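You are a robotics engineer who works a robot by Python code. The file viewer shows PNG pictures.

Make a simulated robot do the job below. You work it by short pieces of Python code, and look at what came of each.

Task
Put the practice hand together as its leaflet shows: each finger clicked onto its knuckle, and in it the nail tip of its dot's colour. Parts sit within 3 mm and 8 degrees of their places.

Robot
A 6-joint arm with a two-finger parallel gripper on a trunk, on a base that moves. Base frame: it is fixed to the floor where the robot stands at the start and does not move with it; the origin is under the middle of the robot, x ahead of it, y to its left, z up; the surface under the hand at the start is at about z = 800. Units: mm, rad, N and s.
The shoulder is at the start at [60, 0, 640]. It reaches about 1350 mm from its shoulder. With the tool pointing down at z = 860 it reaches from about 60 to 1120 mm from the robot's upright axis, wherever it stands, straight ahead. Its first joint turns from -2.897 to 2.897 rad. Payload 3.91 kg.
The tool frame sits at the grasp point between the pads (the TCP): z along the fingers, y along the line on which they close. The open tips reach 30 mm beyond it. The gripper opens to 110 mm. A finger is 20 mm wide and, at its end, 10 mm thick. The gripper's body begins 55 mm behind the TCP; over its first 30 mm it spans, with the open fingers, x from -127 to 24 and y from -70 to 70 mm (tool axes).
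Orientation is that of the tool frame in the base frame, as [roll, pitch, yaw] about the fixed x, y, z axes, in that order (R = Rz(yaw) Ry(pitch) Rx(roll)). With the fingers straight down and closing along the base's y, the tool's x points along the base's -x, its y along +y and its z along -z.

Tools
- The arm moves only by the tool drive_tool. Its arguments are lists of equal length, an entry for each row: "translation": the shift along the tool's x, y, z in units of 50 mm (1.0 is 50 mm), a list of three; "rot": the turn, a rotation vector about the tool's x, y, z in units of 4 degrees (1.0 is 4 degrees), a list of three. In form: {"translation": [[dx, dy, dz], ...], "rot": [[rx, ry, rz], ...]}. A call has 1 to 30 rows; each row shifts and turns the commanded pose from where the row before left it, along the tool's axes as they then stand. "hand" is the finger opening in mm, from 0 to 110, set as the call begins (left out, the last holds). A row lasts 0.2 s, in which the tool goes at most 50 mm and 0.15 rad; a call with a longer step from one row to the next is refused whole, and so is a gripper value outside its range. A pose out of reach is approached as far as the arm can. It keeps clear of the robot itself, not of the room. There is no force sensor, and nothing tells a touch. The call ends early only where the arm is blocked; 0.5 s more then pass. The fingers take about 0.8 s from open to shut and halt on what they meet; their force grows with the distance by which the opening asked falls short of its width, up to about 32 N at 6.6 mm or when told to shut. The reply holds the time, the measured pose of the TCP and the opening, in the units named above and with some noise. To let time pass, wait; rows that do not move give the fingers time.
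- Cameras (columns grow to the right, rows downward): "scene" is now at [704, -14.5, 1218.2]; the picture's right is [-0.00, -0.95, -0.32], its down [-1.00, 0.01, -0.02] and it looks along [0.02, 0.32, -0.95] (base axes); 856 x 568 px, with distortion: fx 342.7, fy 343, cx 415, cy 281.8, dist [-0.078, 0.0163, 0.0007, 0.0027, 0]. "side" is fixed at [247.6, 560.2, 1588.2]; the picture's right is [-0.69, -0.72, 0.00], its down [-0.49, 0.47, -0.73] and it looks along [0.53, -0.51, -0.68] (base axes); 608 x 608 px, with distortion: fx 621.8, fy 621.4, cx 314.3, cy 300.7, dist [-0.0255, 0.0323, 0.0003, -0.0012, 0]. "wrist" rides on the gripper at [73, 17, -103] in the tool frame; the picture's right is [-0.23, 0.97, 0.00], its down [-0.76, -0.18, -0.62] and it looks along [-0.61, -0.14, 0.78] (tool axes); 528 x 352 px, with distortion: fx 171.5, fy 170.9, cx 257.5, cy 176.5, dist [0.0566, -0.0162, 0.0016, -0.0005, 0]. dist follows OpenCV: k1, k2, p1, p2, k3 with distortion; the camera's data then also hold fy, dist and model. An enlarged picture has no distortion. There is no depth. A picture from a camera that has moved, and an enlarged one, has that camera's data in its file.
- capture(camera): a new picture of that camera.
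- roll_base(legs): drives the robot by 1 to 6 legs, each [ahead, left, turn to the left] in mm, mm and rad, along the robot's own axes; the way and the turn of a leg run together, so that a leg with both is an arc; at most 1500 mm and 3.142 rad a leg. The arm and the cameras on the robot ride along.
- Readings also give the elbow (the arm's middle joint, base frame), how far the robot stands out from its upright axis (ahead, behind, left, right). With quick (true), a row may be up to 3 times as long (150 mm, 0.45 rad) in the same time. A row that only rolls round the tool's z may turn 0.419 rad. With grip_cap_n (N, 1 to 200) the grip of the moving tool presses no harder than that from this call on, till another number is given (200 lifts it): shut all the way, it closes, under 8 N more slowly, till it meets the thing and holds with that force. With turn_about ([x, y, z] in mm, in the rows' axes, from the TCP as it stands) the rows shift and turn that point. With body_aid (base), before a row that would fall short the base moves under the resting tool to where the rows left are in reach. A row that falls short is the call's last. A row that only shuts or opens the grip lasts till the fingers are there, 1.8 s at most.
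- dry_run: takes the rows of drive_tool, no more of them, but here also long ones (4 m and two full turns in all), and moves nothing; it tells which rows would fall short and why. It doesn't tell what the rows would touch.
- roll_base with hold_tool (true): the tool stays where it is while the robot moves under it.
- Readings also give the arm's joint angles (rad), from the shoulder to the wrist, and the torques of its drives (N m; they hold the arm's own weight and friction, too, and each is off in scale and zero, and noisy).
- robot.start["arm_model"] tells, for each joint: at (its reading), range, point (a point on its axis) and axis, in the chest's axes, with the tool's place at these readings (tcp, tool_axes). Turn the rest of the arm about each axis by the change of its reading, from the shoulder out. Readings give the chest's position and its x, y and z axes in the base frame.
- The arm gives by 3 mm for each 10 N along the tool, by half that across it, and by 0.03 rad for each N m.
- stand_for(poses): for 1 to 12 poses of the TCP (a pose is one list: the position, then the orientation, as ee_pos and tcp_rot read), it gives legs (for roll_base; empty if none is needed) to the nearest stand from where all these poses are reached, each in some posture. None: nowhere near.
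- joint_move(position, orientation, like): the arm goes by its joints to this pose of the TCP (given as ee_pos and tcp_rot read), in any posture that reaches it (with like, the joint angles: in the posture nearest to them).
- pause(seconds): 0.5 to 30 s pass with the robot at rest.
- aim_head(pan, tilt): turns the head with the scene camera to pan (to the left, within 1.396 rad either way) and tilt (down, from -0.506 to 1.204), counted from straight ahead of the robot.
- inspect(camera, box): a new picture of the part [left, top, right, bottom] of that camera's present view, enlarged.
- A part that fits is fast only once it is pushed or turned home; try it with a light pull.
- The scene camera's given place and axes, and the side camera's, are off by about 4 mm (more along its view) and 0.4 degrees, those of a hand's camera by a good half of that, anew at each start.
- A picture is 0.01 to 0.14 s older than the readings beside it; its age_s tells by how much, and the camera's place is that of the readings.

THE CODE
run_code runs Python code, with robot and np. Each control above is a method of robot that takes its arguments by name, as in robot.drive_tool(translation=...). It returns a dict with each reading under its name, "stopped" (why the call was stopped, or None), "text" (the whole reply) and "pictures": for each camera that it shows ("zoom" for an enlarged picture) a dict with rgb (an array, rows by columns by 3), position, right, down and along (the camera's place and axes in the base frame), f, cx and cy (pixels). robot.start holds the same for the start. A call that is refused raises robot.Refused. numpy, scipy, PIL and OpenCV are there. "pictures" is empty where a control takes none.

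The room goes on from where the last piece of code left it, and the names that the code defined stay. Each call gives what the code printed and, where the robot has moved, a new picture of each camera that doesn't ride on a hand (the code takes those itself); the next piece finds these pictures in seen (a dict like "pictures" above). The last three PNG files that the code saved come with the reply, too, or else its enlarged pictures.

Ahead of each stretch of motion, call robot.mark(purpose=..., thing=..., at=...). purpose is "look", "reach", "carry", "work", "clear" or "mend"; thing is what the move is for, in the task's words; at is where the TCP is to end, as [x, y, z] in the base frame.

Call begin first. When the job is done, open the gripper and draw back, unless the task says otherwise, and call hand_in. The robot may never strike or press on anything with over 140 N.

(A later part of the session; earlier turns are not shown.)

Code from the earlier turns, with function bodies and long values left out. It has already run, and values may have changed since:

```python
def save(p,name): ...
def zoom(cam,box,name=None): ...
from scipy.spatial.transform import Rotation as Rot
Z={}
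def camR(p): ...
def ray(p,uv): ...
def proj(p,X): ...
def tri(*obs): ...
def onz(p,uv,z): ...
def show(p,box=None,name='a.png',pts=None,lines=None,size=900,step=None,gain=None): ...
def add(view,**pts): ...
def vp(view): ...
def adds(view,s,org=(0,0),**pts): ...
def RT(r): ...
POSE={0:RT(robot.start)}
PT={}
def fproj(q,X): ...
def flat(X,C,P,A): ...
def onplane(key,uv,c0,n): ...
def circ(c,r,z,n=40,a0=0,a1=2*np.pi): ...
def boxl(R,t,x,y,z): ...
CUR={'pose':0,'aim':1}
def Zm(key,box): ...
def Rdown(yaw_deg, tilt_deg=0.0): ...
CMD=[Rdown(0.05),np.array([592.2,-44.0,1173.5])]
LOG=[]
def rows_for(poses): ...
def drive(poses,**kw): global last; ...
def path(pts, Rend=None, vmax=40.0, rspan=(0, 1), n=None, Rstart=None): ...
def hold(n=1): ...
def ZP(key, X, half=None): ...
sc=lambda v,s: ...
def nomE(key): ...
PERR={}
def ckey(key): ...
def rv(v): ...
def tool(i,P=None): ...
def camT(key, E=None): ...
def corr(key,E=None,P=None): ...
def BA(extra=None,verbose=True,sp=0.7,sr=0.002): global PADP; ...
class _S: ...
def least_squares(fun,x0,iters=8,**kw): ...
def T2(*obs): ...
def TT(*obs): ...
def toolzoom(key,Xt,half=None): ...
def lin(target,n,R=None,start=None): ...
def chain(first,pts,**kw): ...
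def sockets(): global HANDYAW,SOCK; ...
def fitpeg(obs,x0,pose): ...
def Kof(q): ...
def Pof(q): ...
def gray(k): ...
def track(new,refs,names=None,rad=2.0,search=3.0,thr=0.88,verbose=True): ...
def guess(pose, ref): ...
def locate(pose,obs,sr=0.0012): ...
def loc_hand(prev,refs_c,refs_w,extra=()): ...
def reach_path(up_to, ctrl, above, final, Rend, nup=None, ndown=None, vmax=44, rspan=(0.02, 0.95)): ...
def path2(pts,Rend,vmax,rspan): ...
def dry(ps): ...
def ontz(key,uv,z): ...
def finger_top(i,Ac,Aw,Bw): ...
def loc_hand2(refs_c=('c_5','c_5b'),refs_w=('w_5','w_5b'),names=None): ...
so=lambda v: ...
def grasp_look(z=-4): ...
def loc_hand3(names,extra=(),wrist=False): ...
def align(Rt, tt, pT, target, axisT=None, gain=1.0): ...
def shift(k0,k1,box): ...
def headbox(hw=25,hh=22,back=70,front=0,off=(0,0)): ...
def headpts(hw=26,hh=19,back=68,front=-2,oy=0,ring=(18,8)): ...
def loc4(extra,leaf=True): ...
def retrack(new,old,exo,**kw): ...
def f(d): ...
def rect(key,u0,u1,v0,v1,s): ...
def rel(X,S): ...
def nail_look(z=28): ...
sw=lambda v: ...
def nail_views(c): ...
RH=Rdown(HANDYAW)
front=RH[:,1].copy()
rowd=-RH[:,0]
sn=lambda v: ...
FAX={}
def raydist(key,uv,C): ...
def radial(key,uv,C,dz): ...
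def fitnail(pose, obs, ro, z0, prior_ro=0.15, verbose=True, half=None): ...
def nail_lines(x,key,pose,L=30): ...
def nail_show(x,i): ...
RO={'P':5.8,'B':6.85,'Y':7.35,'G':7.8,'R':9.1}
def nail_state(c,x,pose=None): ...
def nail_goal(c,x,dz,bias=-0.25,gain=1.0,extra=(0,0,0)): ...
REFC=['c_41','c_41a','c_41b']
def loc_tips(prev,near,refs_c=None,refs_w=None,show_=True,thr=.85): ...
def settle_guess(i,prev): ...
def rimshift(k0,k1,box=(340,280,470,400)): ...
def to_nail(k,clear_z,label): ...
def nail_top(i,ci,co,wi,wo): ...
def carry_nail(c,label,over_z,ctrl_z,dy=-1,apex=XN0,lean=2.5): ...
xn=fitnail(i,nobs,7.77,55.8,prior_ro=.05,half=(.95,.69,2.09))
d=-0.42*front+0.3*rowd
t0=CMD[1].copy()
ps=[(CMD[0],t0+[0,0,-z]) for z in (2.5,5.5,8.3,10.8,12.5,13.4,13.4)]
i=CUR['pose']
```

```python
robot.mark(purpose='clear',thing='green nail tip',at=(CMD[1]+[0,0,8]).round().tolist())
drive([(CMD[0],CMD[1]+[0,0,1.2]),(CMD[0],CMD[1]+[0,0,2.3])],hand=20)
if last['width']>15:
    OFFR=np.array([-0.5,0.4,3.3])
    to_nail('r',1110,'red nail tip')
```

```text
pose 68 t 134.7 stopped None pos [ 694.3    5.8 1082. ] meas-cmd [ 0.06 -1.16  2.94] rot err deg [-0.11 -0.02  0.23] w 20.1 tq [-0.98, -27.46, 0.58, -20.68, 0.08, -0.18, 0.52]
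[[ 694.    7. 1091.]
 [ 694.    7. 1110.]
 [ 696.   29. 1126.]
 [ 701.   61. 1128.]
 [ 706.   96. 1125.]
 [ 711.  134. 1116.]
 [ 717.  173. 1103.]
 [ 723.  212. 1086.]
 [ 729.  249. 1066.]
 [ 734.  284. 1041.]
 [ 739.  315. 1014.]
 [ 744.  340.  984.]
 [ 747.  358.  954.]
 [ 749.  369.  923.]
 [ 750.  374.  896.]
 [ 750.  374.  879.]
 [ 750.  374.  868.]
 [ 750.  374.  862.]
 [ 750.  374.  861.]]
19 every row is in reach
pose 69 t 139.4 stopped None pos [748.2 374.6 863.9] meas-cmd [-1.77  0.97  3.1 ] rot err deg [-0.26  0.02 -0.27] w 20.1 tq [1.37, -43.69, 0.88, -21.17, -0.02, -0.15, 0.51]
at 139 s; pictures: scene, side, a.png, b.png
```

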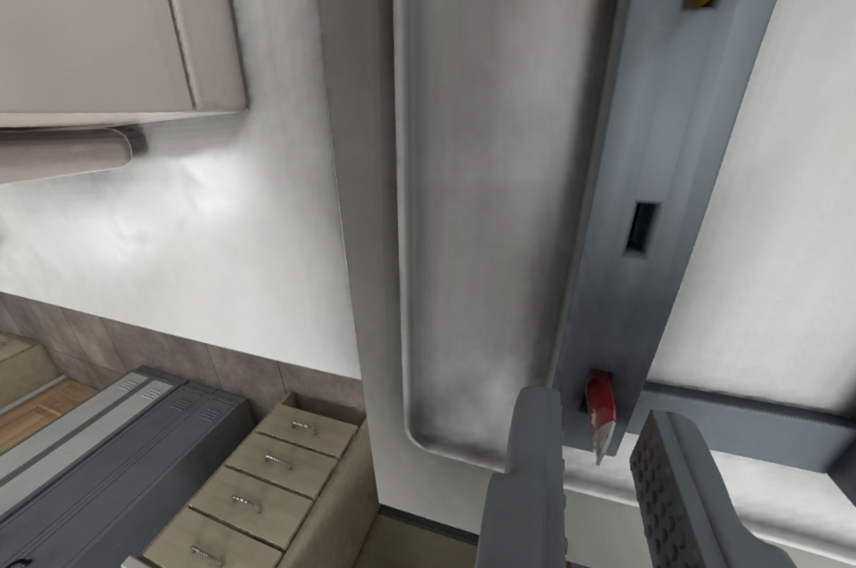

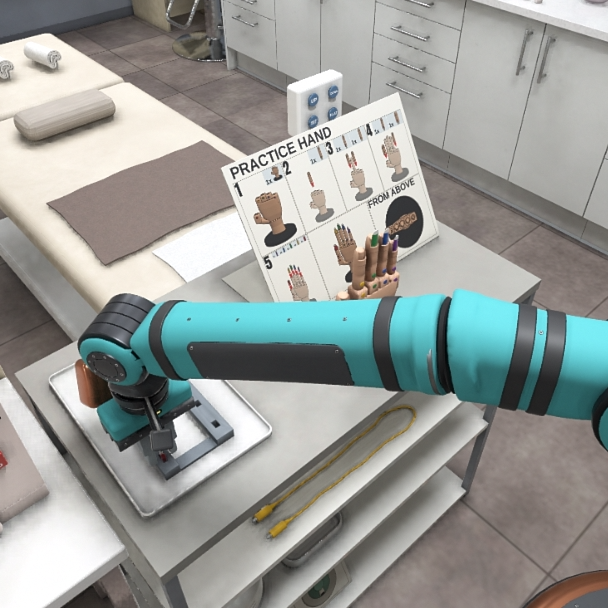

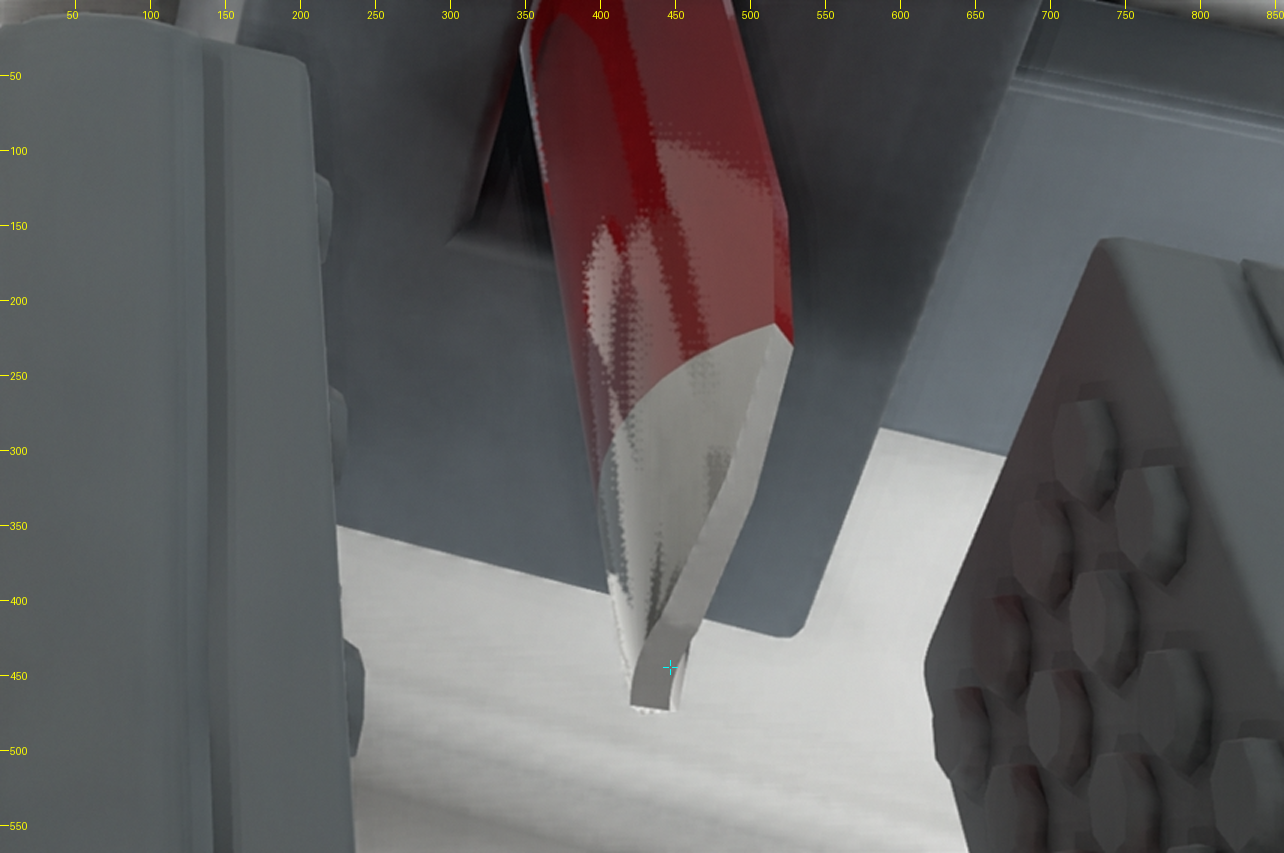

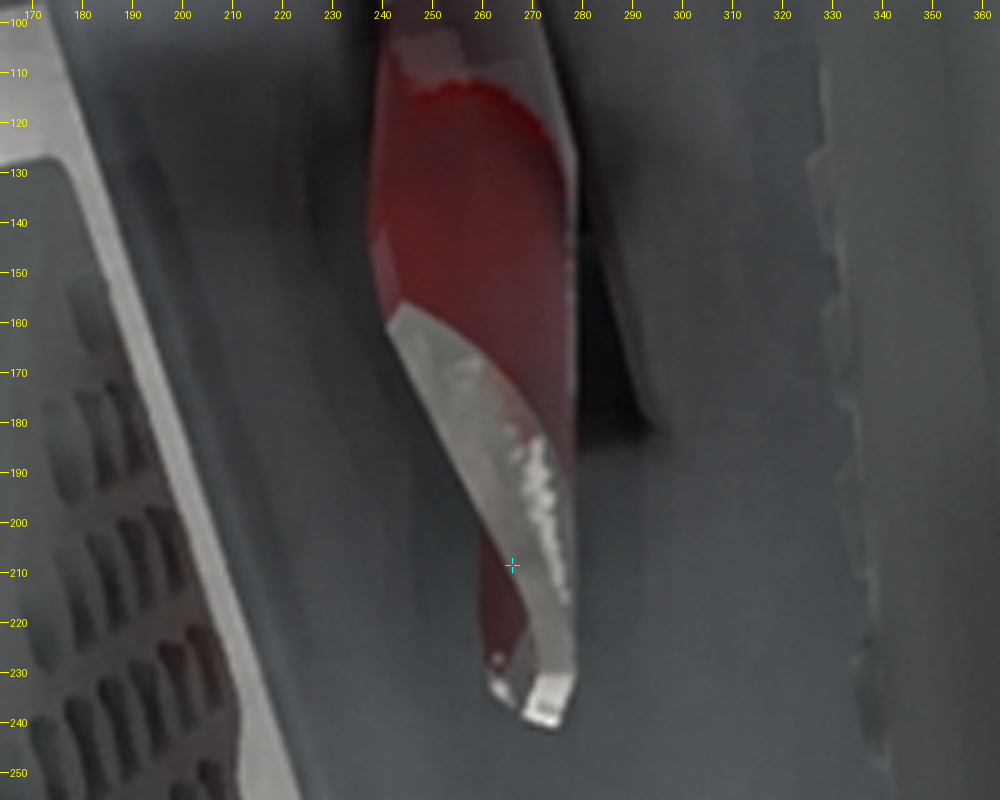

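```python
i=CUR['pose']
nail_top(i,(692,635),(657,623),(538,673),(575,673))
nail_top(i,(669,709),(630,705),(519,575),(551,568))
```

```text
(array([-2.81,  0.13, 17.5 ]), [0.09, 0.09]) (array([-3.01,  1.12, 17.42]), [0.05, 0.05])
(array([ 0.34,  0.19, 17.55]), [0.07, 0.07]) (array([ 0.44,  1.16, 17.41]), [0.03, 0.03])
at 139 s; pictures: none, as the robot has not moved
```

```python
drive(hold(1),hand=0); nail_look()
```

```text
pose 70 t 140.0 stopped None pos [750.1 372.8 863.5] meas-cmd [ 0.13 -0.83  2.7 ] rot err deg [-0.49  0.09 -0.21] w 3.2 tq [0.41, -43.32, 0.19, -20.45, -0.02, -0.09, 0.46]
at 140 s; pictures: scene, side, a.png, b.png
```

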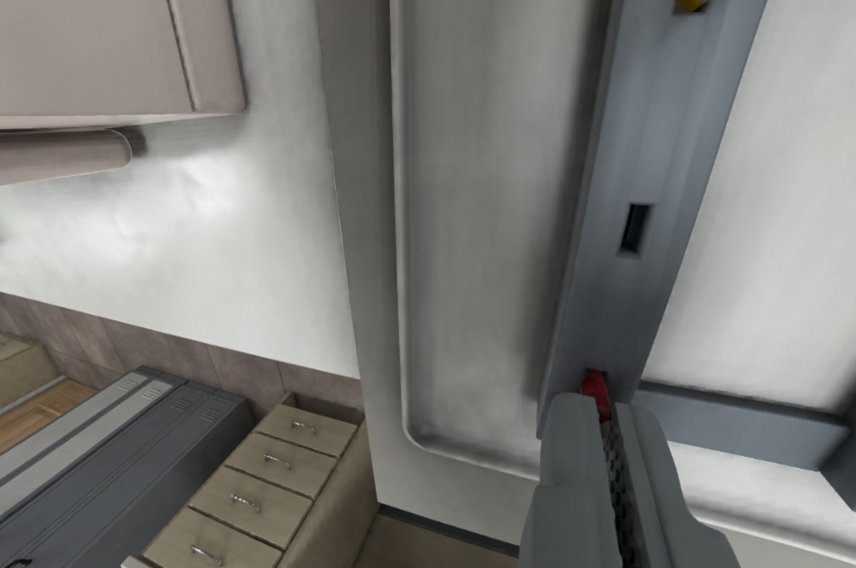

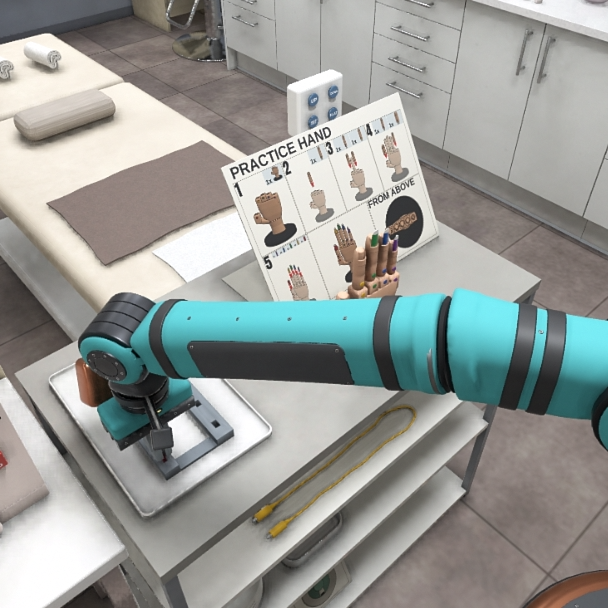

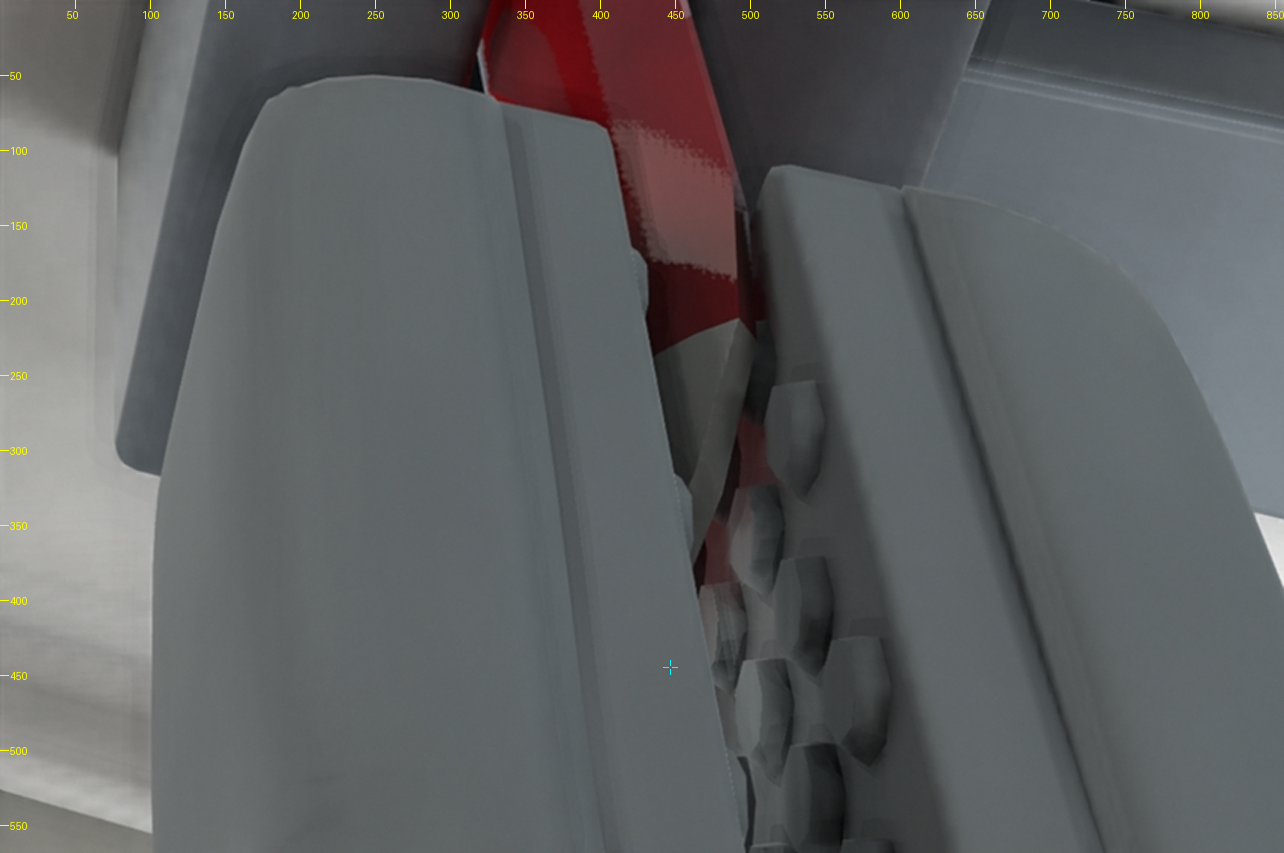

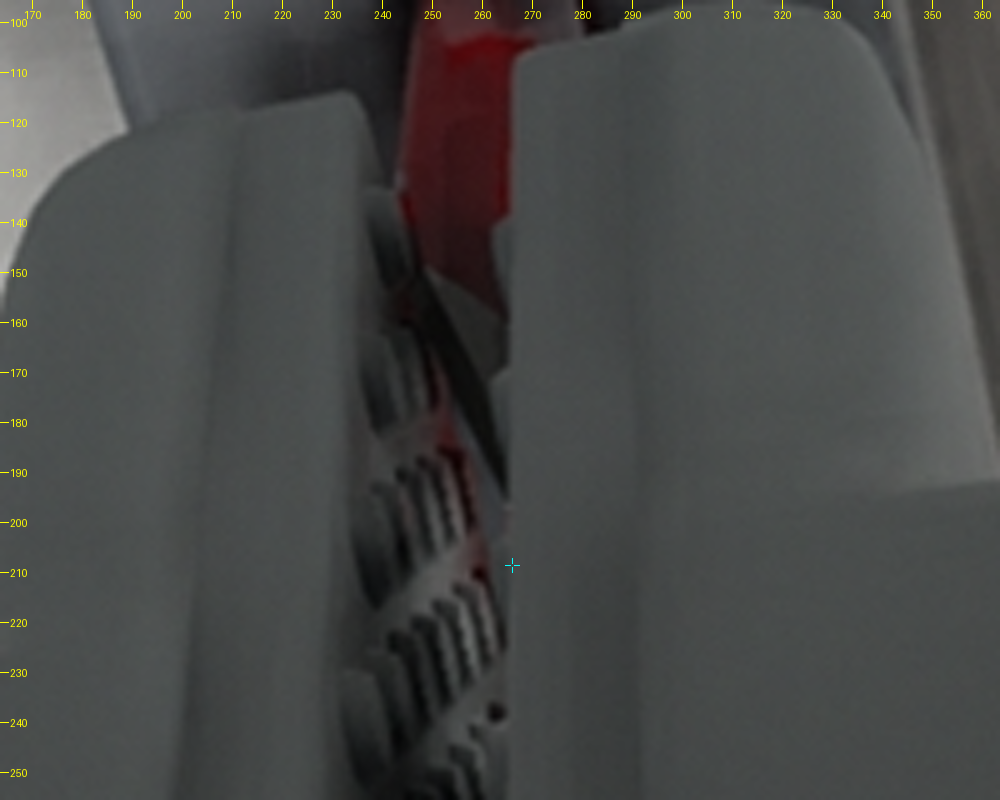

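```python
OFFH=np.array([-0.6,0.2,3.0]); c='R'
Rg=rv(np.radians(1.8)*RH[:,0])@RH
fin=FAX[c]+front*(RO[c]+0.3)+[0,0,4.5]-Rg@np.array([-0.7,3.2,55.5])-OFFH; print(fin)
ps=reach_path(CMD[1][2]+26,[CMD[1]*[1,1,0]+[-3,-10,1010],fin*[1,1,0]+[2,35,1110]],fin+[0,2,24],fin,Rg,nup=3,ndown=4,vmax=38,rspan=(0.1,0.92))
print(np.array([np.r_[p[1],np.degrees(Rot.from_matrix(p[0]@RH.T).as_rotvec())[2]] for p in ps]).round(0)); dry(ps)
print(np.degrees(Rot.from_matrix({l[0]:l for l in LOG}[36][1]@RH.T).as_rotvec()))
print(max(np.linalg.norm(Rot.from_matrix(a[0].T@b[0]).as_rotvec()) for a,b in zip(ps,ps[1:])))
```

```text
[ 697.51   59.91 1024.53]
[[ 750.  374.  866.  -89.]
 [ 750.  374.  876.  -89.]
 [ 750.  374.  887.  -89.]
 [ 749.  369.  908.  -89.]
 [ 747.  360.  930.  -84.]
 [ 744.  345.  952.  -77.]
 [ 741.  325.  973.  -69.]
 [ 736.  301.  993.  -61.]
 [ 732.  274. 1011.  -53.]
 [ 727.  246. 1028.  -46.]
 [ 722.  216. 1041.  -38.]
 [ 717.  186. 1053.  -30.]
 [ 712.  156. 1061.  -22.]
 [ 707.  128. 1066.  -15.]
 [ 703.  101. 1067.   -7.]
 [ 699.   78. 1062.   -0.]
 [ 698.   62. 1049.   -0.]
 [ 698.   61. 1040.   -0.]
 [ 698.   61. 1033.   -0.]
 [ 698.   60. 1028.   -0.]
 [ 698.   60. 1025.   -0.]]
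21 every row is in reach
[-12.01   0.32  -0.02]
0.13521418376459002
at 140 s; pictures: scene, side
```

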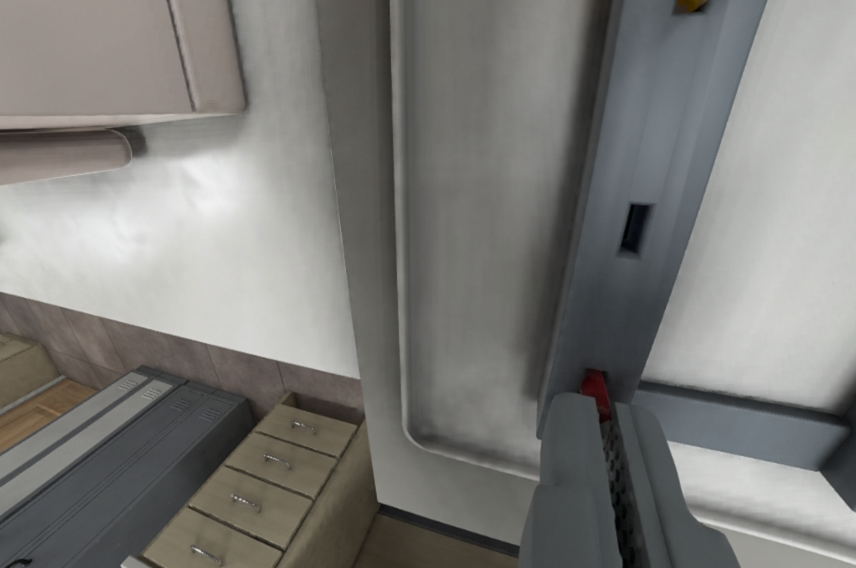

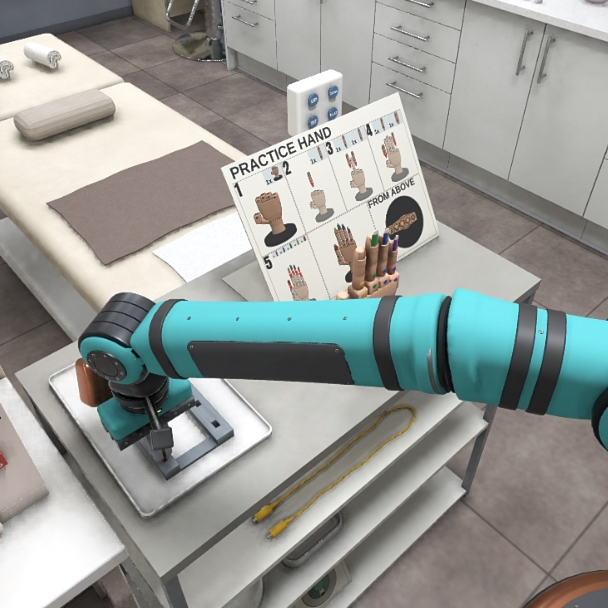

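```python
robot.mark(purpose='carry',thing='red nail tip',at=(fin+[0,0,-25]).round().tolist())
drive(ps); i=CUR['pose']; PERR[i]=np.r_[CMD[1]+OFFH-POSE[i][1],0,0,0]
nail_views('R')
```

```text
pose 71 t 145.3 stopped None pos [ 697.5   59.4 1028.4] meas-cmd [-0.01 -0.51  3.87] rot err deg [-0.11  0.06 -0.32] w 3.0 tq [-0.65, -27.67, 1.19, -20.64, -0.04, -0.23, 0.56]
at 145 s; pictures: scene, side, a.png, b.png, c.png
```

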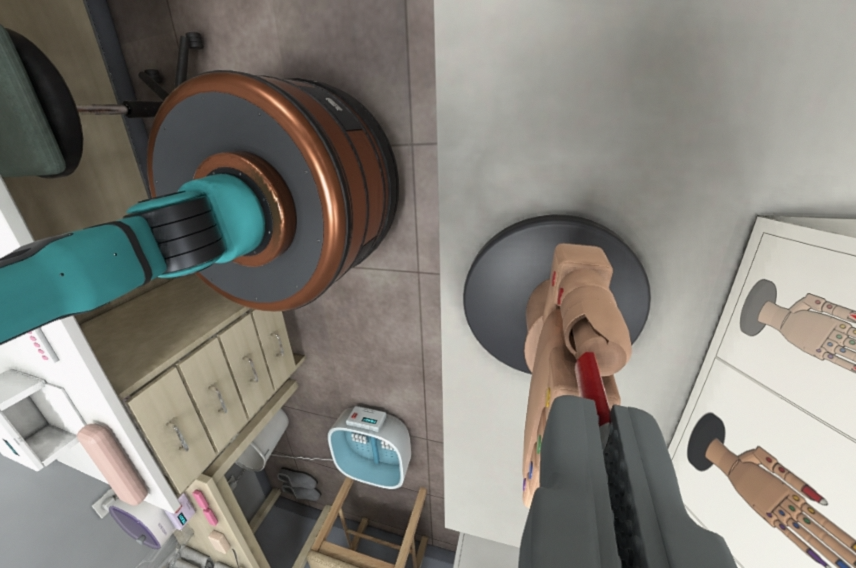

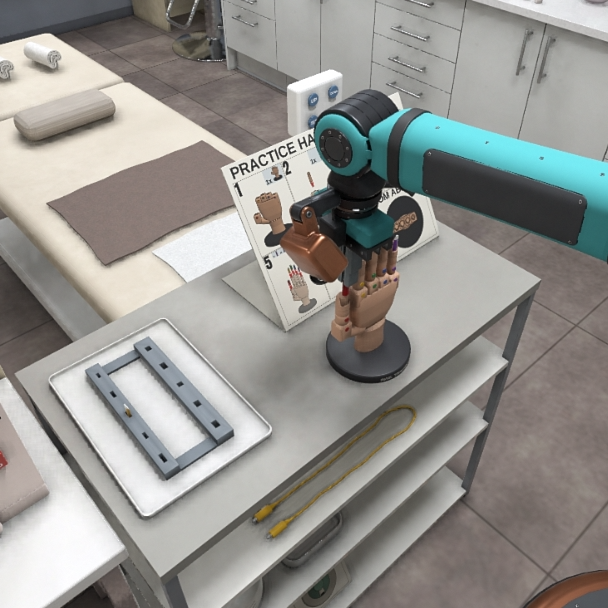

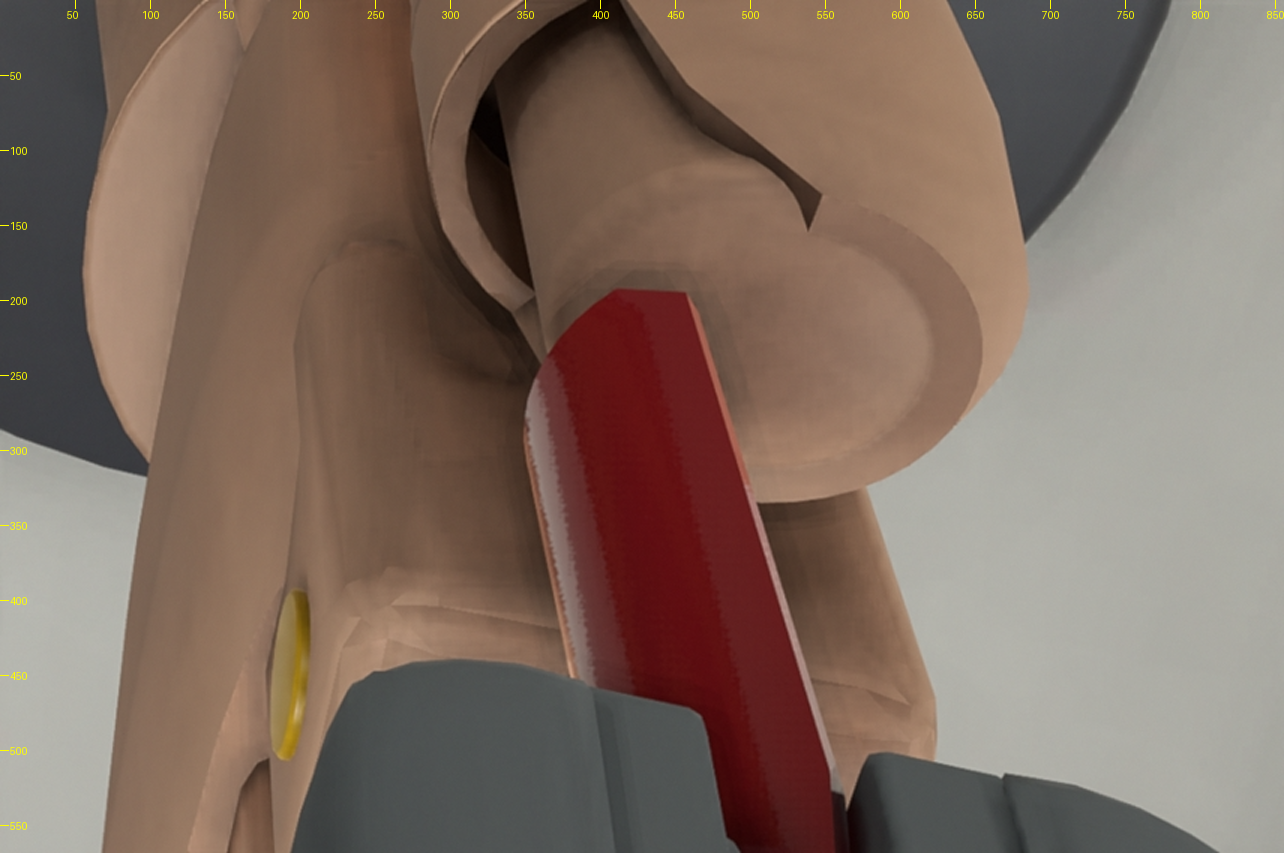

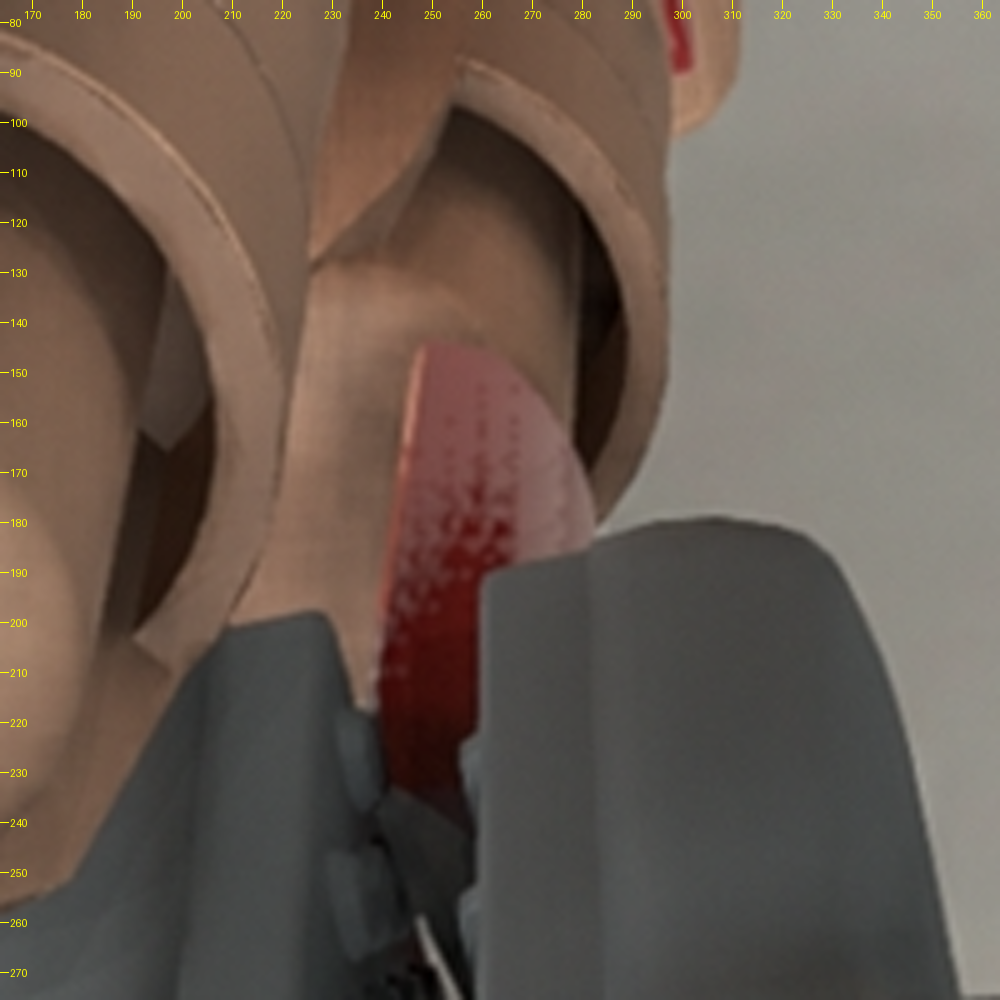

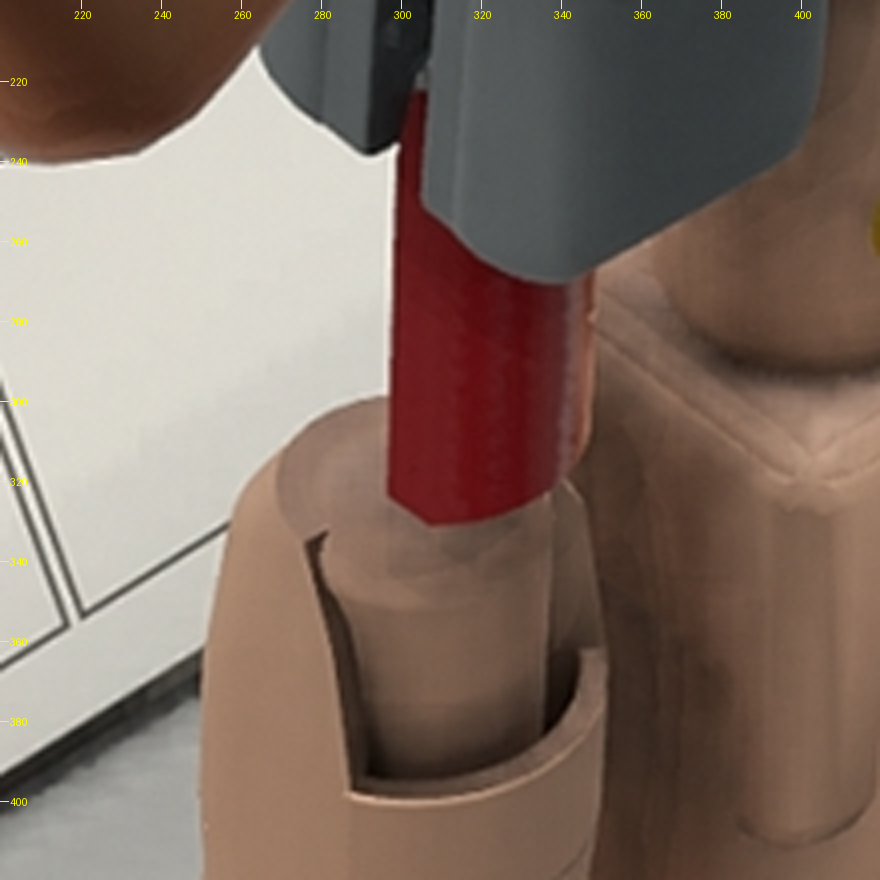

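```python
ZP('c_71n',FAX['R']+front*3+[0,0,-6])
show(Z['c_71n'],None,'a.png',size=1284,pts=[proj(corr('c_71n'),PT[n]) for n in ['tRAo','tRAi','tRBi','tRBo']])
ZP('w_71l',(PT['L4']+PT['L5'])/2,70)
show(Z['w_71'],None,'b.png',size=1320,pts=[proj(corr('w_71'),PT[n]) for n in PT if n[:2] in('tY','bY','tR')])
```

```text
at 145 s; pictures: a.png, b.png
```

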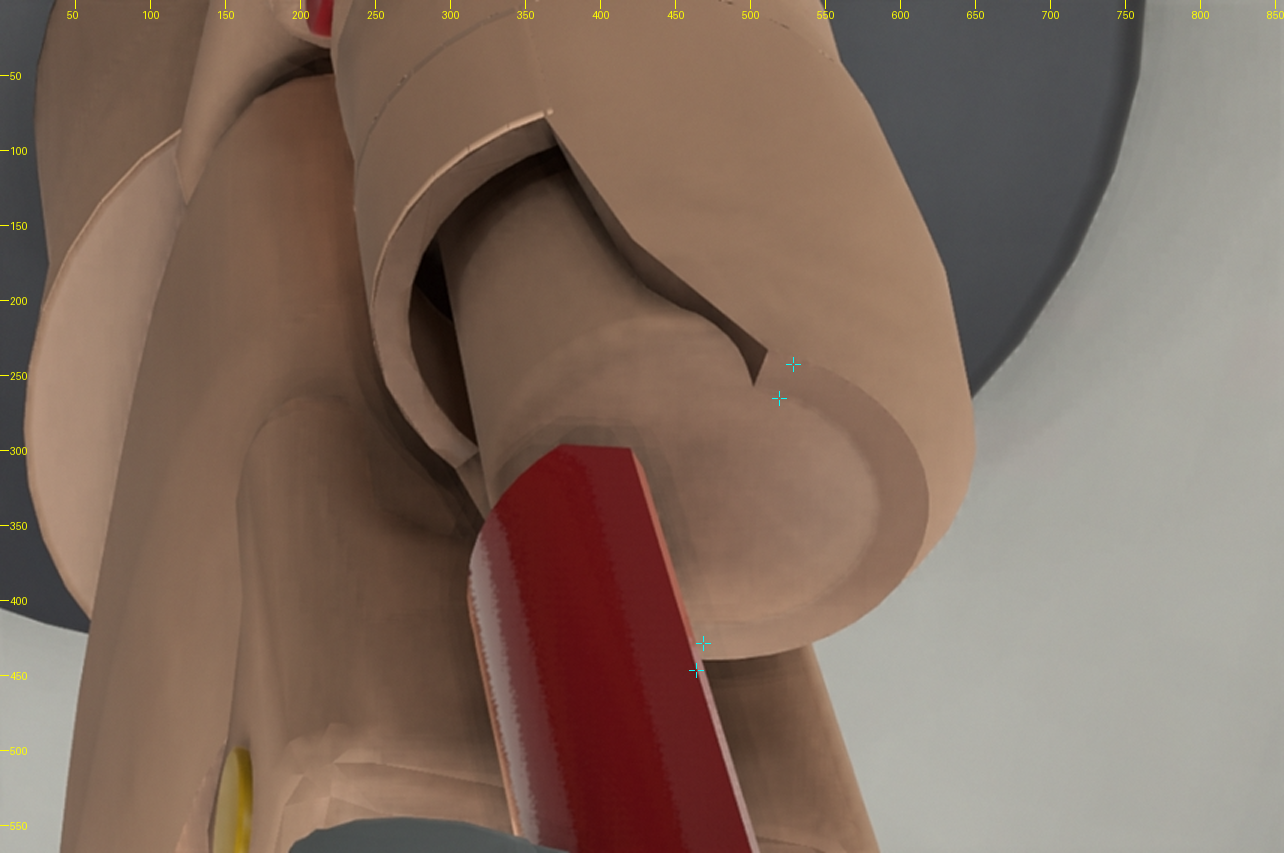

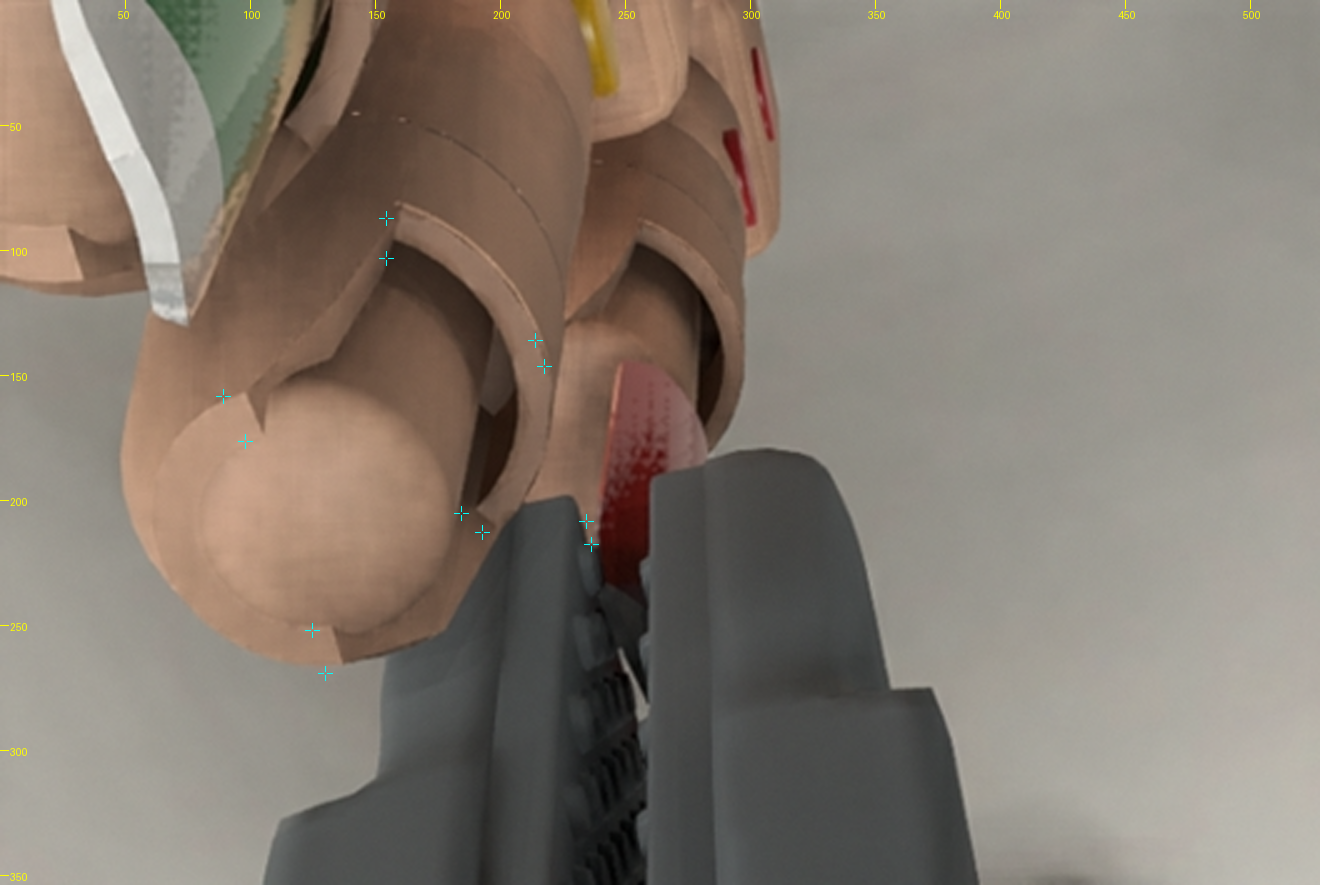

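```python
i=71; C,Wk,S='c_71','w_71','s_71'
ob=[(n,'c_71n',sc(p,1.5)) for n,p in dict(tRAo=(767,349),tRAi=(753,386)).items()]
ob+=[(n,C,sc(p,1.5)) for n,p in dict(tRAo=(822,193),tRAi=(808,232)).items()]
ob+=[(n,Wk,sc(p,2.5)) for n,p in dict(tYBo=(246,394),tYBi=(262,431),tYAi=(331,627),tYAo=(343,662),bYAi=(478,508),tGAi=(67,228),tGAo=(81,278)).items()]
R,t=locate(i,ob)
for n,v,uv in ob: print(n,v,(proj(corr(v),PT[n])-uv).round(1))
for n,p in dict(tRAo=(305,543),tRAi=(328,531)).items(): print(n,(proj(corr(S),PT[n])-so(p)).round(1))
Q={}
Q['bRBi']=T2((C,sc((533,295),1.5)),(Wk,sn((453,105)))); Q['bRBo']=T2((C,sc((511,313),1.5)),(Wk,sn((458,62))))
Q['bRAo']=T2(('c_71n',sc((549,112),1.5)),(S,so((349,792))))
Q['tRAo']=T2(('c_71n',sc((767,349),1.5)),(S,so((305,543)))); Q['tRAi']=T2(('c_71n',sc((753,386),1.5)),(S,so((328,531))))
for n,(X,r) in Q.items():
    e=X-FAX['R']; print(n,X,r,round(e@rowd,2),round(e@front,2),round(e[2],2),round(np.hypot(e@rowd,e@front),2))
for n,v,uv in [('bRAi','c_71n',sc((562,143),1.5)),('bRAo','c_71n',sc((549,112),1.5))]:
    o,d=ray(corr(v),uv); X=o+d*(FAX['R'][2]-13-o[2])/d[2]; e=X-FAX['R']; print(n,X,round(e@rowd,2),round(e@front,2),round(np.hypot(e@rowd,e@front),2))
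nobs=[('ctop',C,sc((686,292),1.5),-1),('cbot',C,sc((616,289),1.5),-1),('edge',C,sc((830,772),1.5),-1),('edge',C,sc((757,530),1.5),-1),('sil',C,sc((524,425),1.5),0),('sil',C,sc((568,672),1.5),0),('arc',C,sc((550,350),1.5),0),
('ctop',Wk,sn((425,344)),1),('cbot',Wk,sn((477,344)),1),('edge',Wk,sn((378,705)),1),('sil',Wk,sn((597,530)),0),('arc',Wk,sn((545,400)),0),
('cbot',S,so((431,526)),-1),('edge',S,so((398,150)),-1),('edge',S,so((388,485)),-1),('arc',S,so((500,516)),0),('sil',S,so((594,430)),0),('sil',S,so((598,275)),0)]
xn=fitnail(i,nobs,RO['R'],55.5); nail_state('R',xn); nail_show(xn,i)
```

```text
located 71 [ 697.65   59.93 1028.03] true-cmd [0.14 0.03 3.5 ] [-0.1  -0.01 -0.34] n 11 res 1.29 2.0
tRAo c_71n [0.3 1.3]
tRAi c_71n [ 0.6 -1. ]
tRAo c_71 [-0.2  1.8]
tRAi c_71 [ 0.1 -1.9]
tYBo w_71 [-0.9 -1.7]
tYBi w_71 [1.3 1.6]
tYAi w_71 [-0.  -1.1]
tYAo w_71 [0.6 1.8]
bYAi w_71 [ 0.1 -0.1]
tGAi w_71 [-0.7 -1.6]
tGAo w_71 [0.9 0.7]
tRAo [-0.4 -0.4]
tRAi [-0.1 -0.1]
bRBi [698.86  52.69 954.55] [0.13, 0.13] -7.95 5.44 -12.9 9.63
bRBo [698.18  51.37 954.27] [0.2, 0.2] -9.31 6.01 -13.18 11.08
bRAo [699.68  70.15 954.45] [0.11, 0.11] 9.52 5.95 -13.0 11.23
tRAo [705.98  67.62 967.26] [0.04, 0.04] 7.49 -0.52 -0.2 7.5
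tRAi [705.72  66.02 967.36] [0.03, 0.03] 5.87 -0.38 -0.1 5.89
bRAi [700.38  68.81 954.46] 8.24 5.16 9.72
bRAo [699.71  70.26 954.46] 9.64 5.93 11.32
nail origin [-0.34 -5.58 55.85] rot deg [-2.24  0.95 -0.93] ro,al,al2,ch [9.08 0.96 0.7  2.07] 
 sd [0.06 0.15 0.12] [0.17 0.34 0.29] [0.14 0.01 0.01 0.14] 
 res [ 0.2 -0.7 -0.3 -1.   0.8  0.8 -0.8 -0.5 -1.6  1.5  0.8 -1.6 -1.9 -1.   2.2  0.9  1.1  0.4 -0.6  0.3  0.1  0.6  0.4  1.2  0.2  0.   1.1  1.  -0.1
  0.3  0.2  0.1  0.6 -0.4 -0.4  0.2]
 apex at end [-0.2  3.5 55.5] apex at grip [-0.68  2.37 26.67]
nail end: along row -0.70  front -0.17  above tip 5.00 | rot (hand axes) deg [-0.43  1.06 -0.57]
at 145 s; pictures: a.png, b.png, c.png
```

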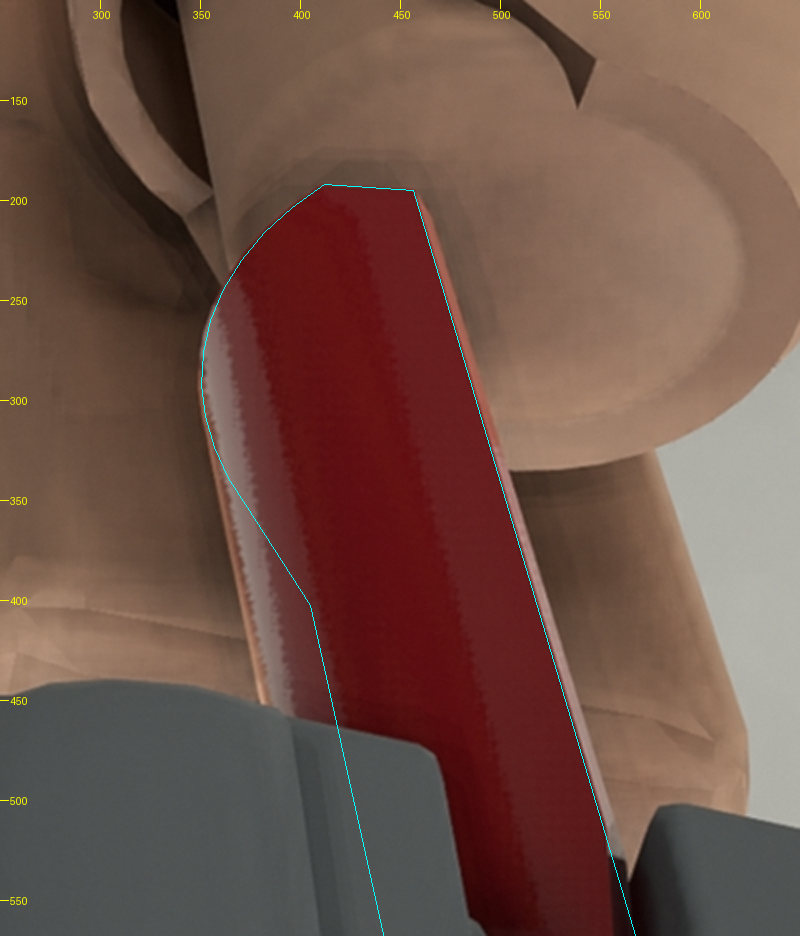

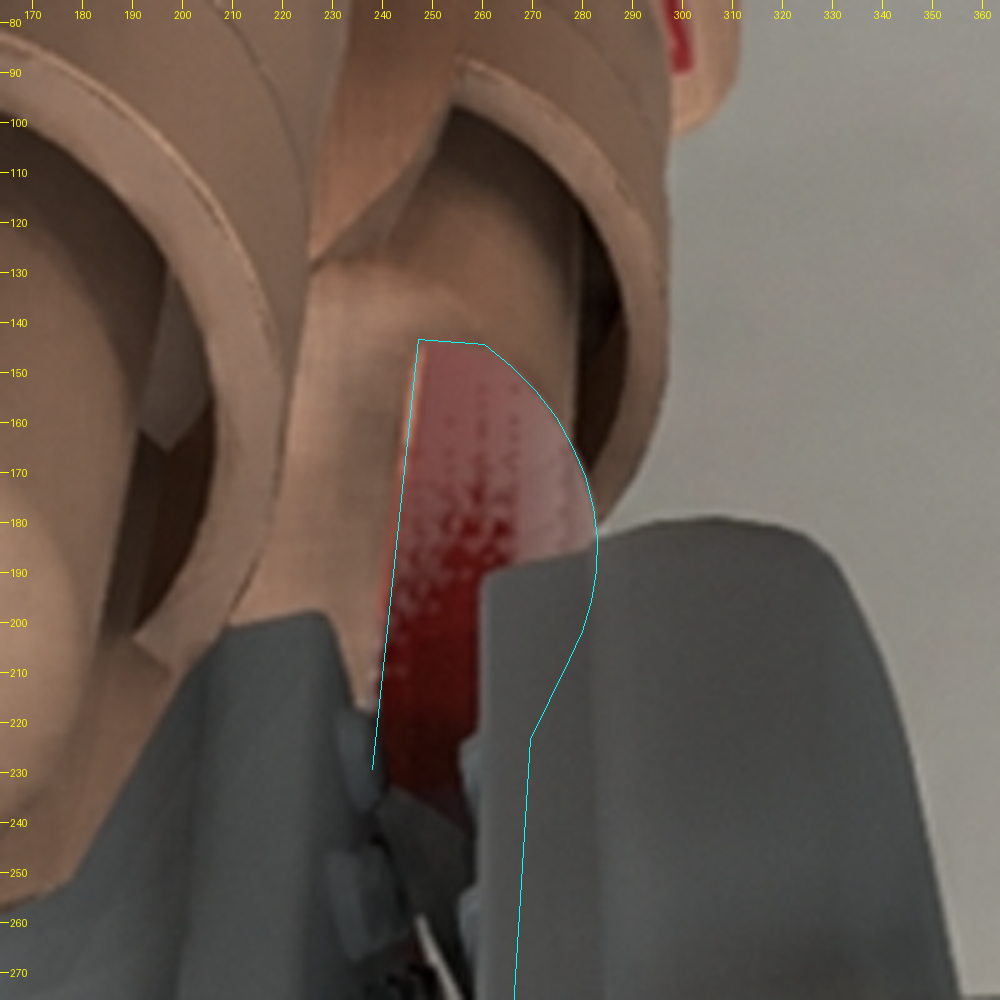

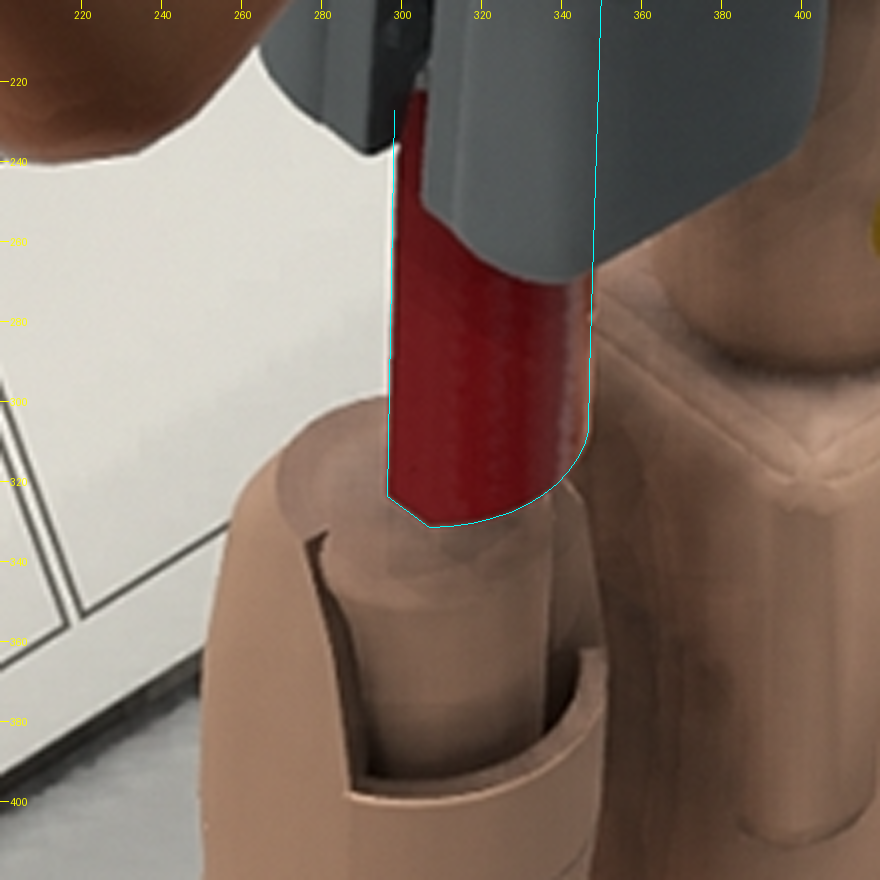

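```python
PT['bRBi']=Q['bRBi'][0]; PT['bRBo']=Q['bRBo'][0]; PT['bRAo']=np.array([699.71,70.26,954.46]); PT['bRAi']=np.array([700.38,68.81,954.46])
for n,v,uv in ob: add(v,**{n:uv})
adds('c_71n',1.5,bRAo=(549,112),bRAi=(562,143),bRBi=(478,449),bRBo=(456,468)); add('w_71',bRBi=sn((453,105)),bRBo=sn((458,62)))
def loc2(prev,near,refs_c,refs_w,thr=.85):
    # as loc_tips, without the leaflet points
    i=CUR['pose']; guess(i,prev)
    toolzoom('c_%d'%i,[0,0,56]); toolzoom('w_%d'%i,[0,0,56]); keys=['c_%d'%i]
    for j,X in enumerate(near): ZP('c_%dn%d'%(i,j),X); keys.append('c_%dn%d'%(i,j))
    for rep in range(2):
        ob=[]
        for k in keys: ob+=track(k,refs_c,['t','b'],rad=1.0,search=2.0 if rep==0 else 0.7,thr=thr,verbose=False)
        ob+=track('w_%d'%i,refs_w,['t','b'],rad=1.0,search=2.0 if rep==0 else 0.7,thr=thr,verbose=False)
        R,t=locate(i,ob)
    print([(o[0],o[1][0]) for o in ob]); return ob
Rn,tn=nail_goal('R',xn,2.0,bias=0.5,extra=np.array([0,-0.4,0.2])+0.12*rowd)
robot.mark(purpose='carry',thing='red nail tip',at=(tn+[0,0,-22]).round().tolist())
drive(lin(tn,2,Rn)+[(Rn,tn+[0,0,-z]) for z in (1.5,3.7,5.7)])
if last['ee_pos'][2]-CMD[1][2]<6.0:
    ob=loc2(71,[FAX['R']+front*3+[0,0,-6]],['c_71','c_71n'],['w_71'])
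    nail_state('R',xn); i=CUR['pose']; ZP('s_%d'%i,FAX['R']+[0,0,5],45); nail_show(xn,i)
```

```text
nail end: along row -0.70  front -0.17  above tip 5.00 | rot (hand axes) deg [-0.43  1.06 -0.57]
turn [ 1.03 -0.51 -0.57] shift [-1.11 -0.26 -3.  ]
pose 72 t 146.9 stopped None pos [ 695.8   58.5 1019.1] meas-cmd [-0.61 -0.87  3.07] rot err deg [-0.2   0.08 -0.21] w 3.0 tq [-1.18, -27.45, 0.51, -21.66, -0.01, -0.19, 0.53]
located 72 [ 696.33   59.7  1019.65] true-cmd [-0.07  0.33  3.62] [-0.16  0.02 -0.23] n 15 res 0.25 2.4
located 72 [ 696.33   59.7  1019.64] true-cmd [-0.07  0.33  3.61] [-0.16  0.02 -0.23] n 15 res 0.23 2.38
[('tRAo', 'c'), ('tRAi', 'c'), ('bRAo', 'c'), ('bRAi', 'c'), ('tRAo', 'c'), ('tRAi', 'c'), ('bRAo', 'c'), ('bRAi', 'c'), ('tYBo', 'w'), ('tYBi', 'w'), ('tYAi', 'w'), ('tYAo', 'w'), ('bYAi', 'w'), ('bRBi', 'w'), ('bRBo', 'w')]
nail end: along row -0.06  front 0.72  above tip -3.40 | rot (hand axes) deg [-0.02  0.07 -0.12]
at 147 s; pictures: scene, side, a.png, b.png, c.png
```

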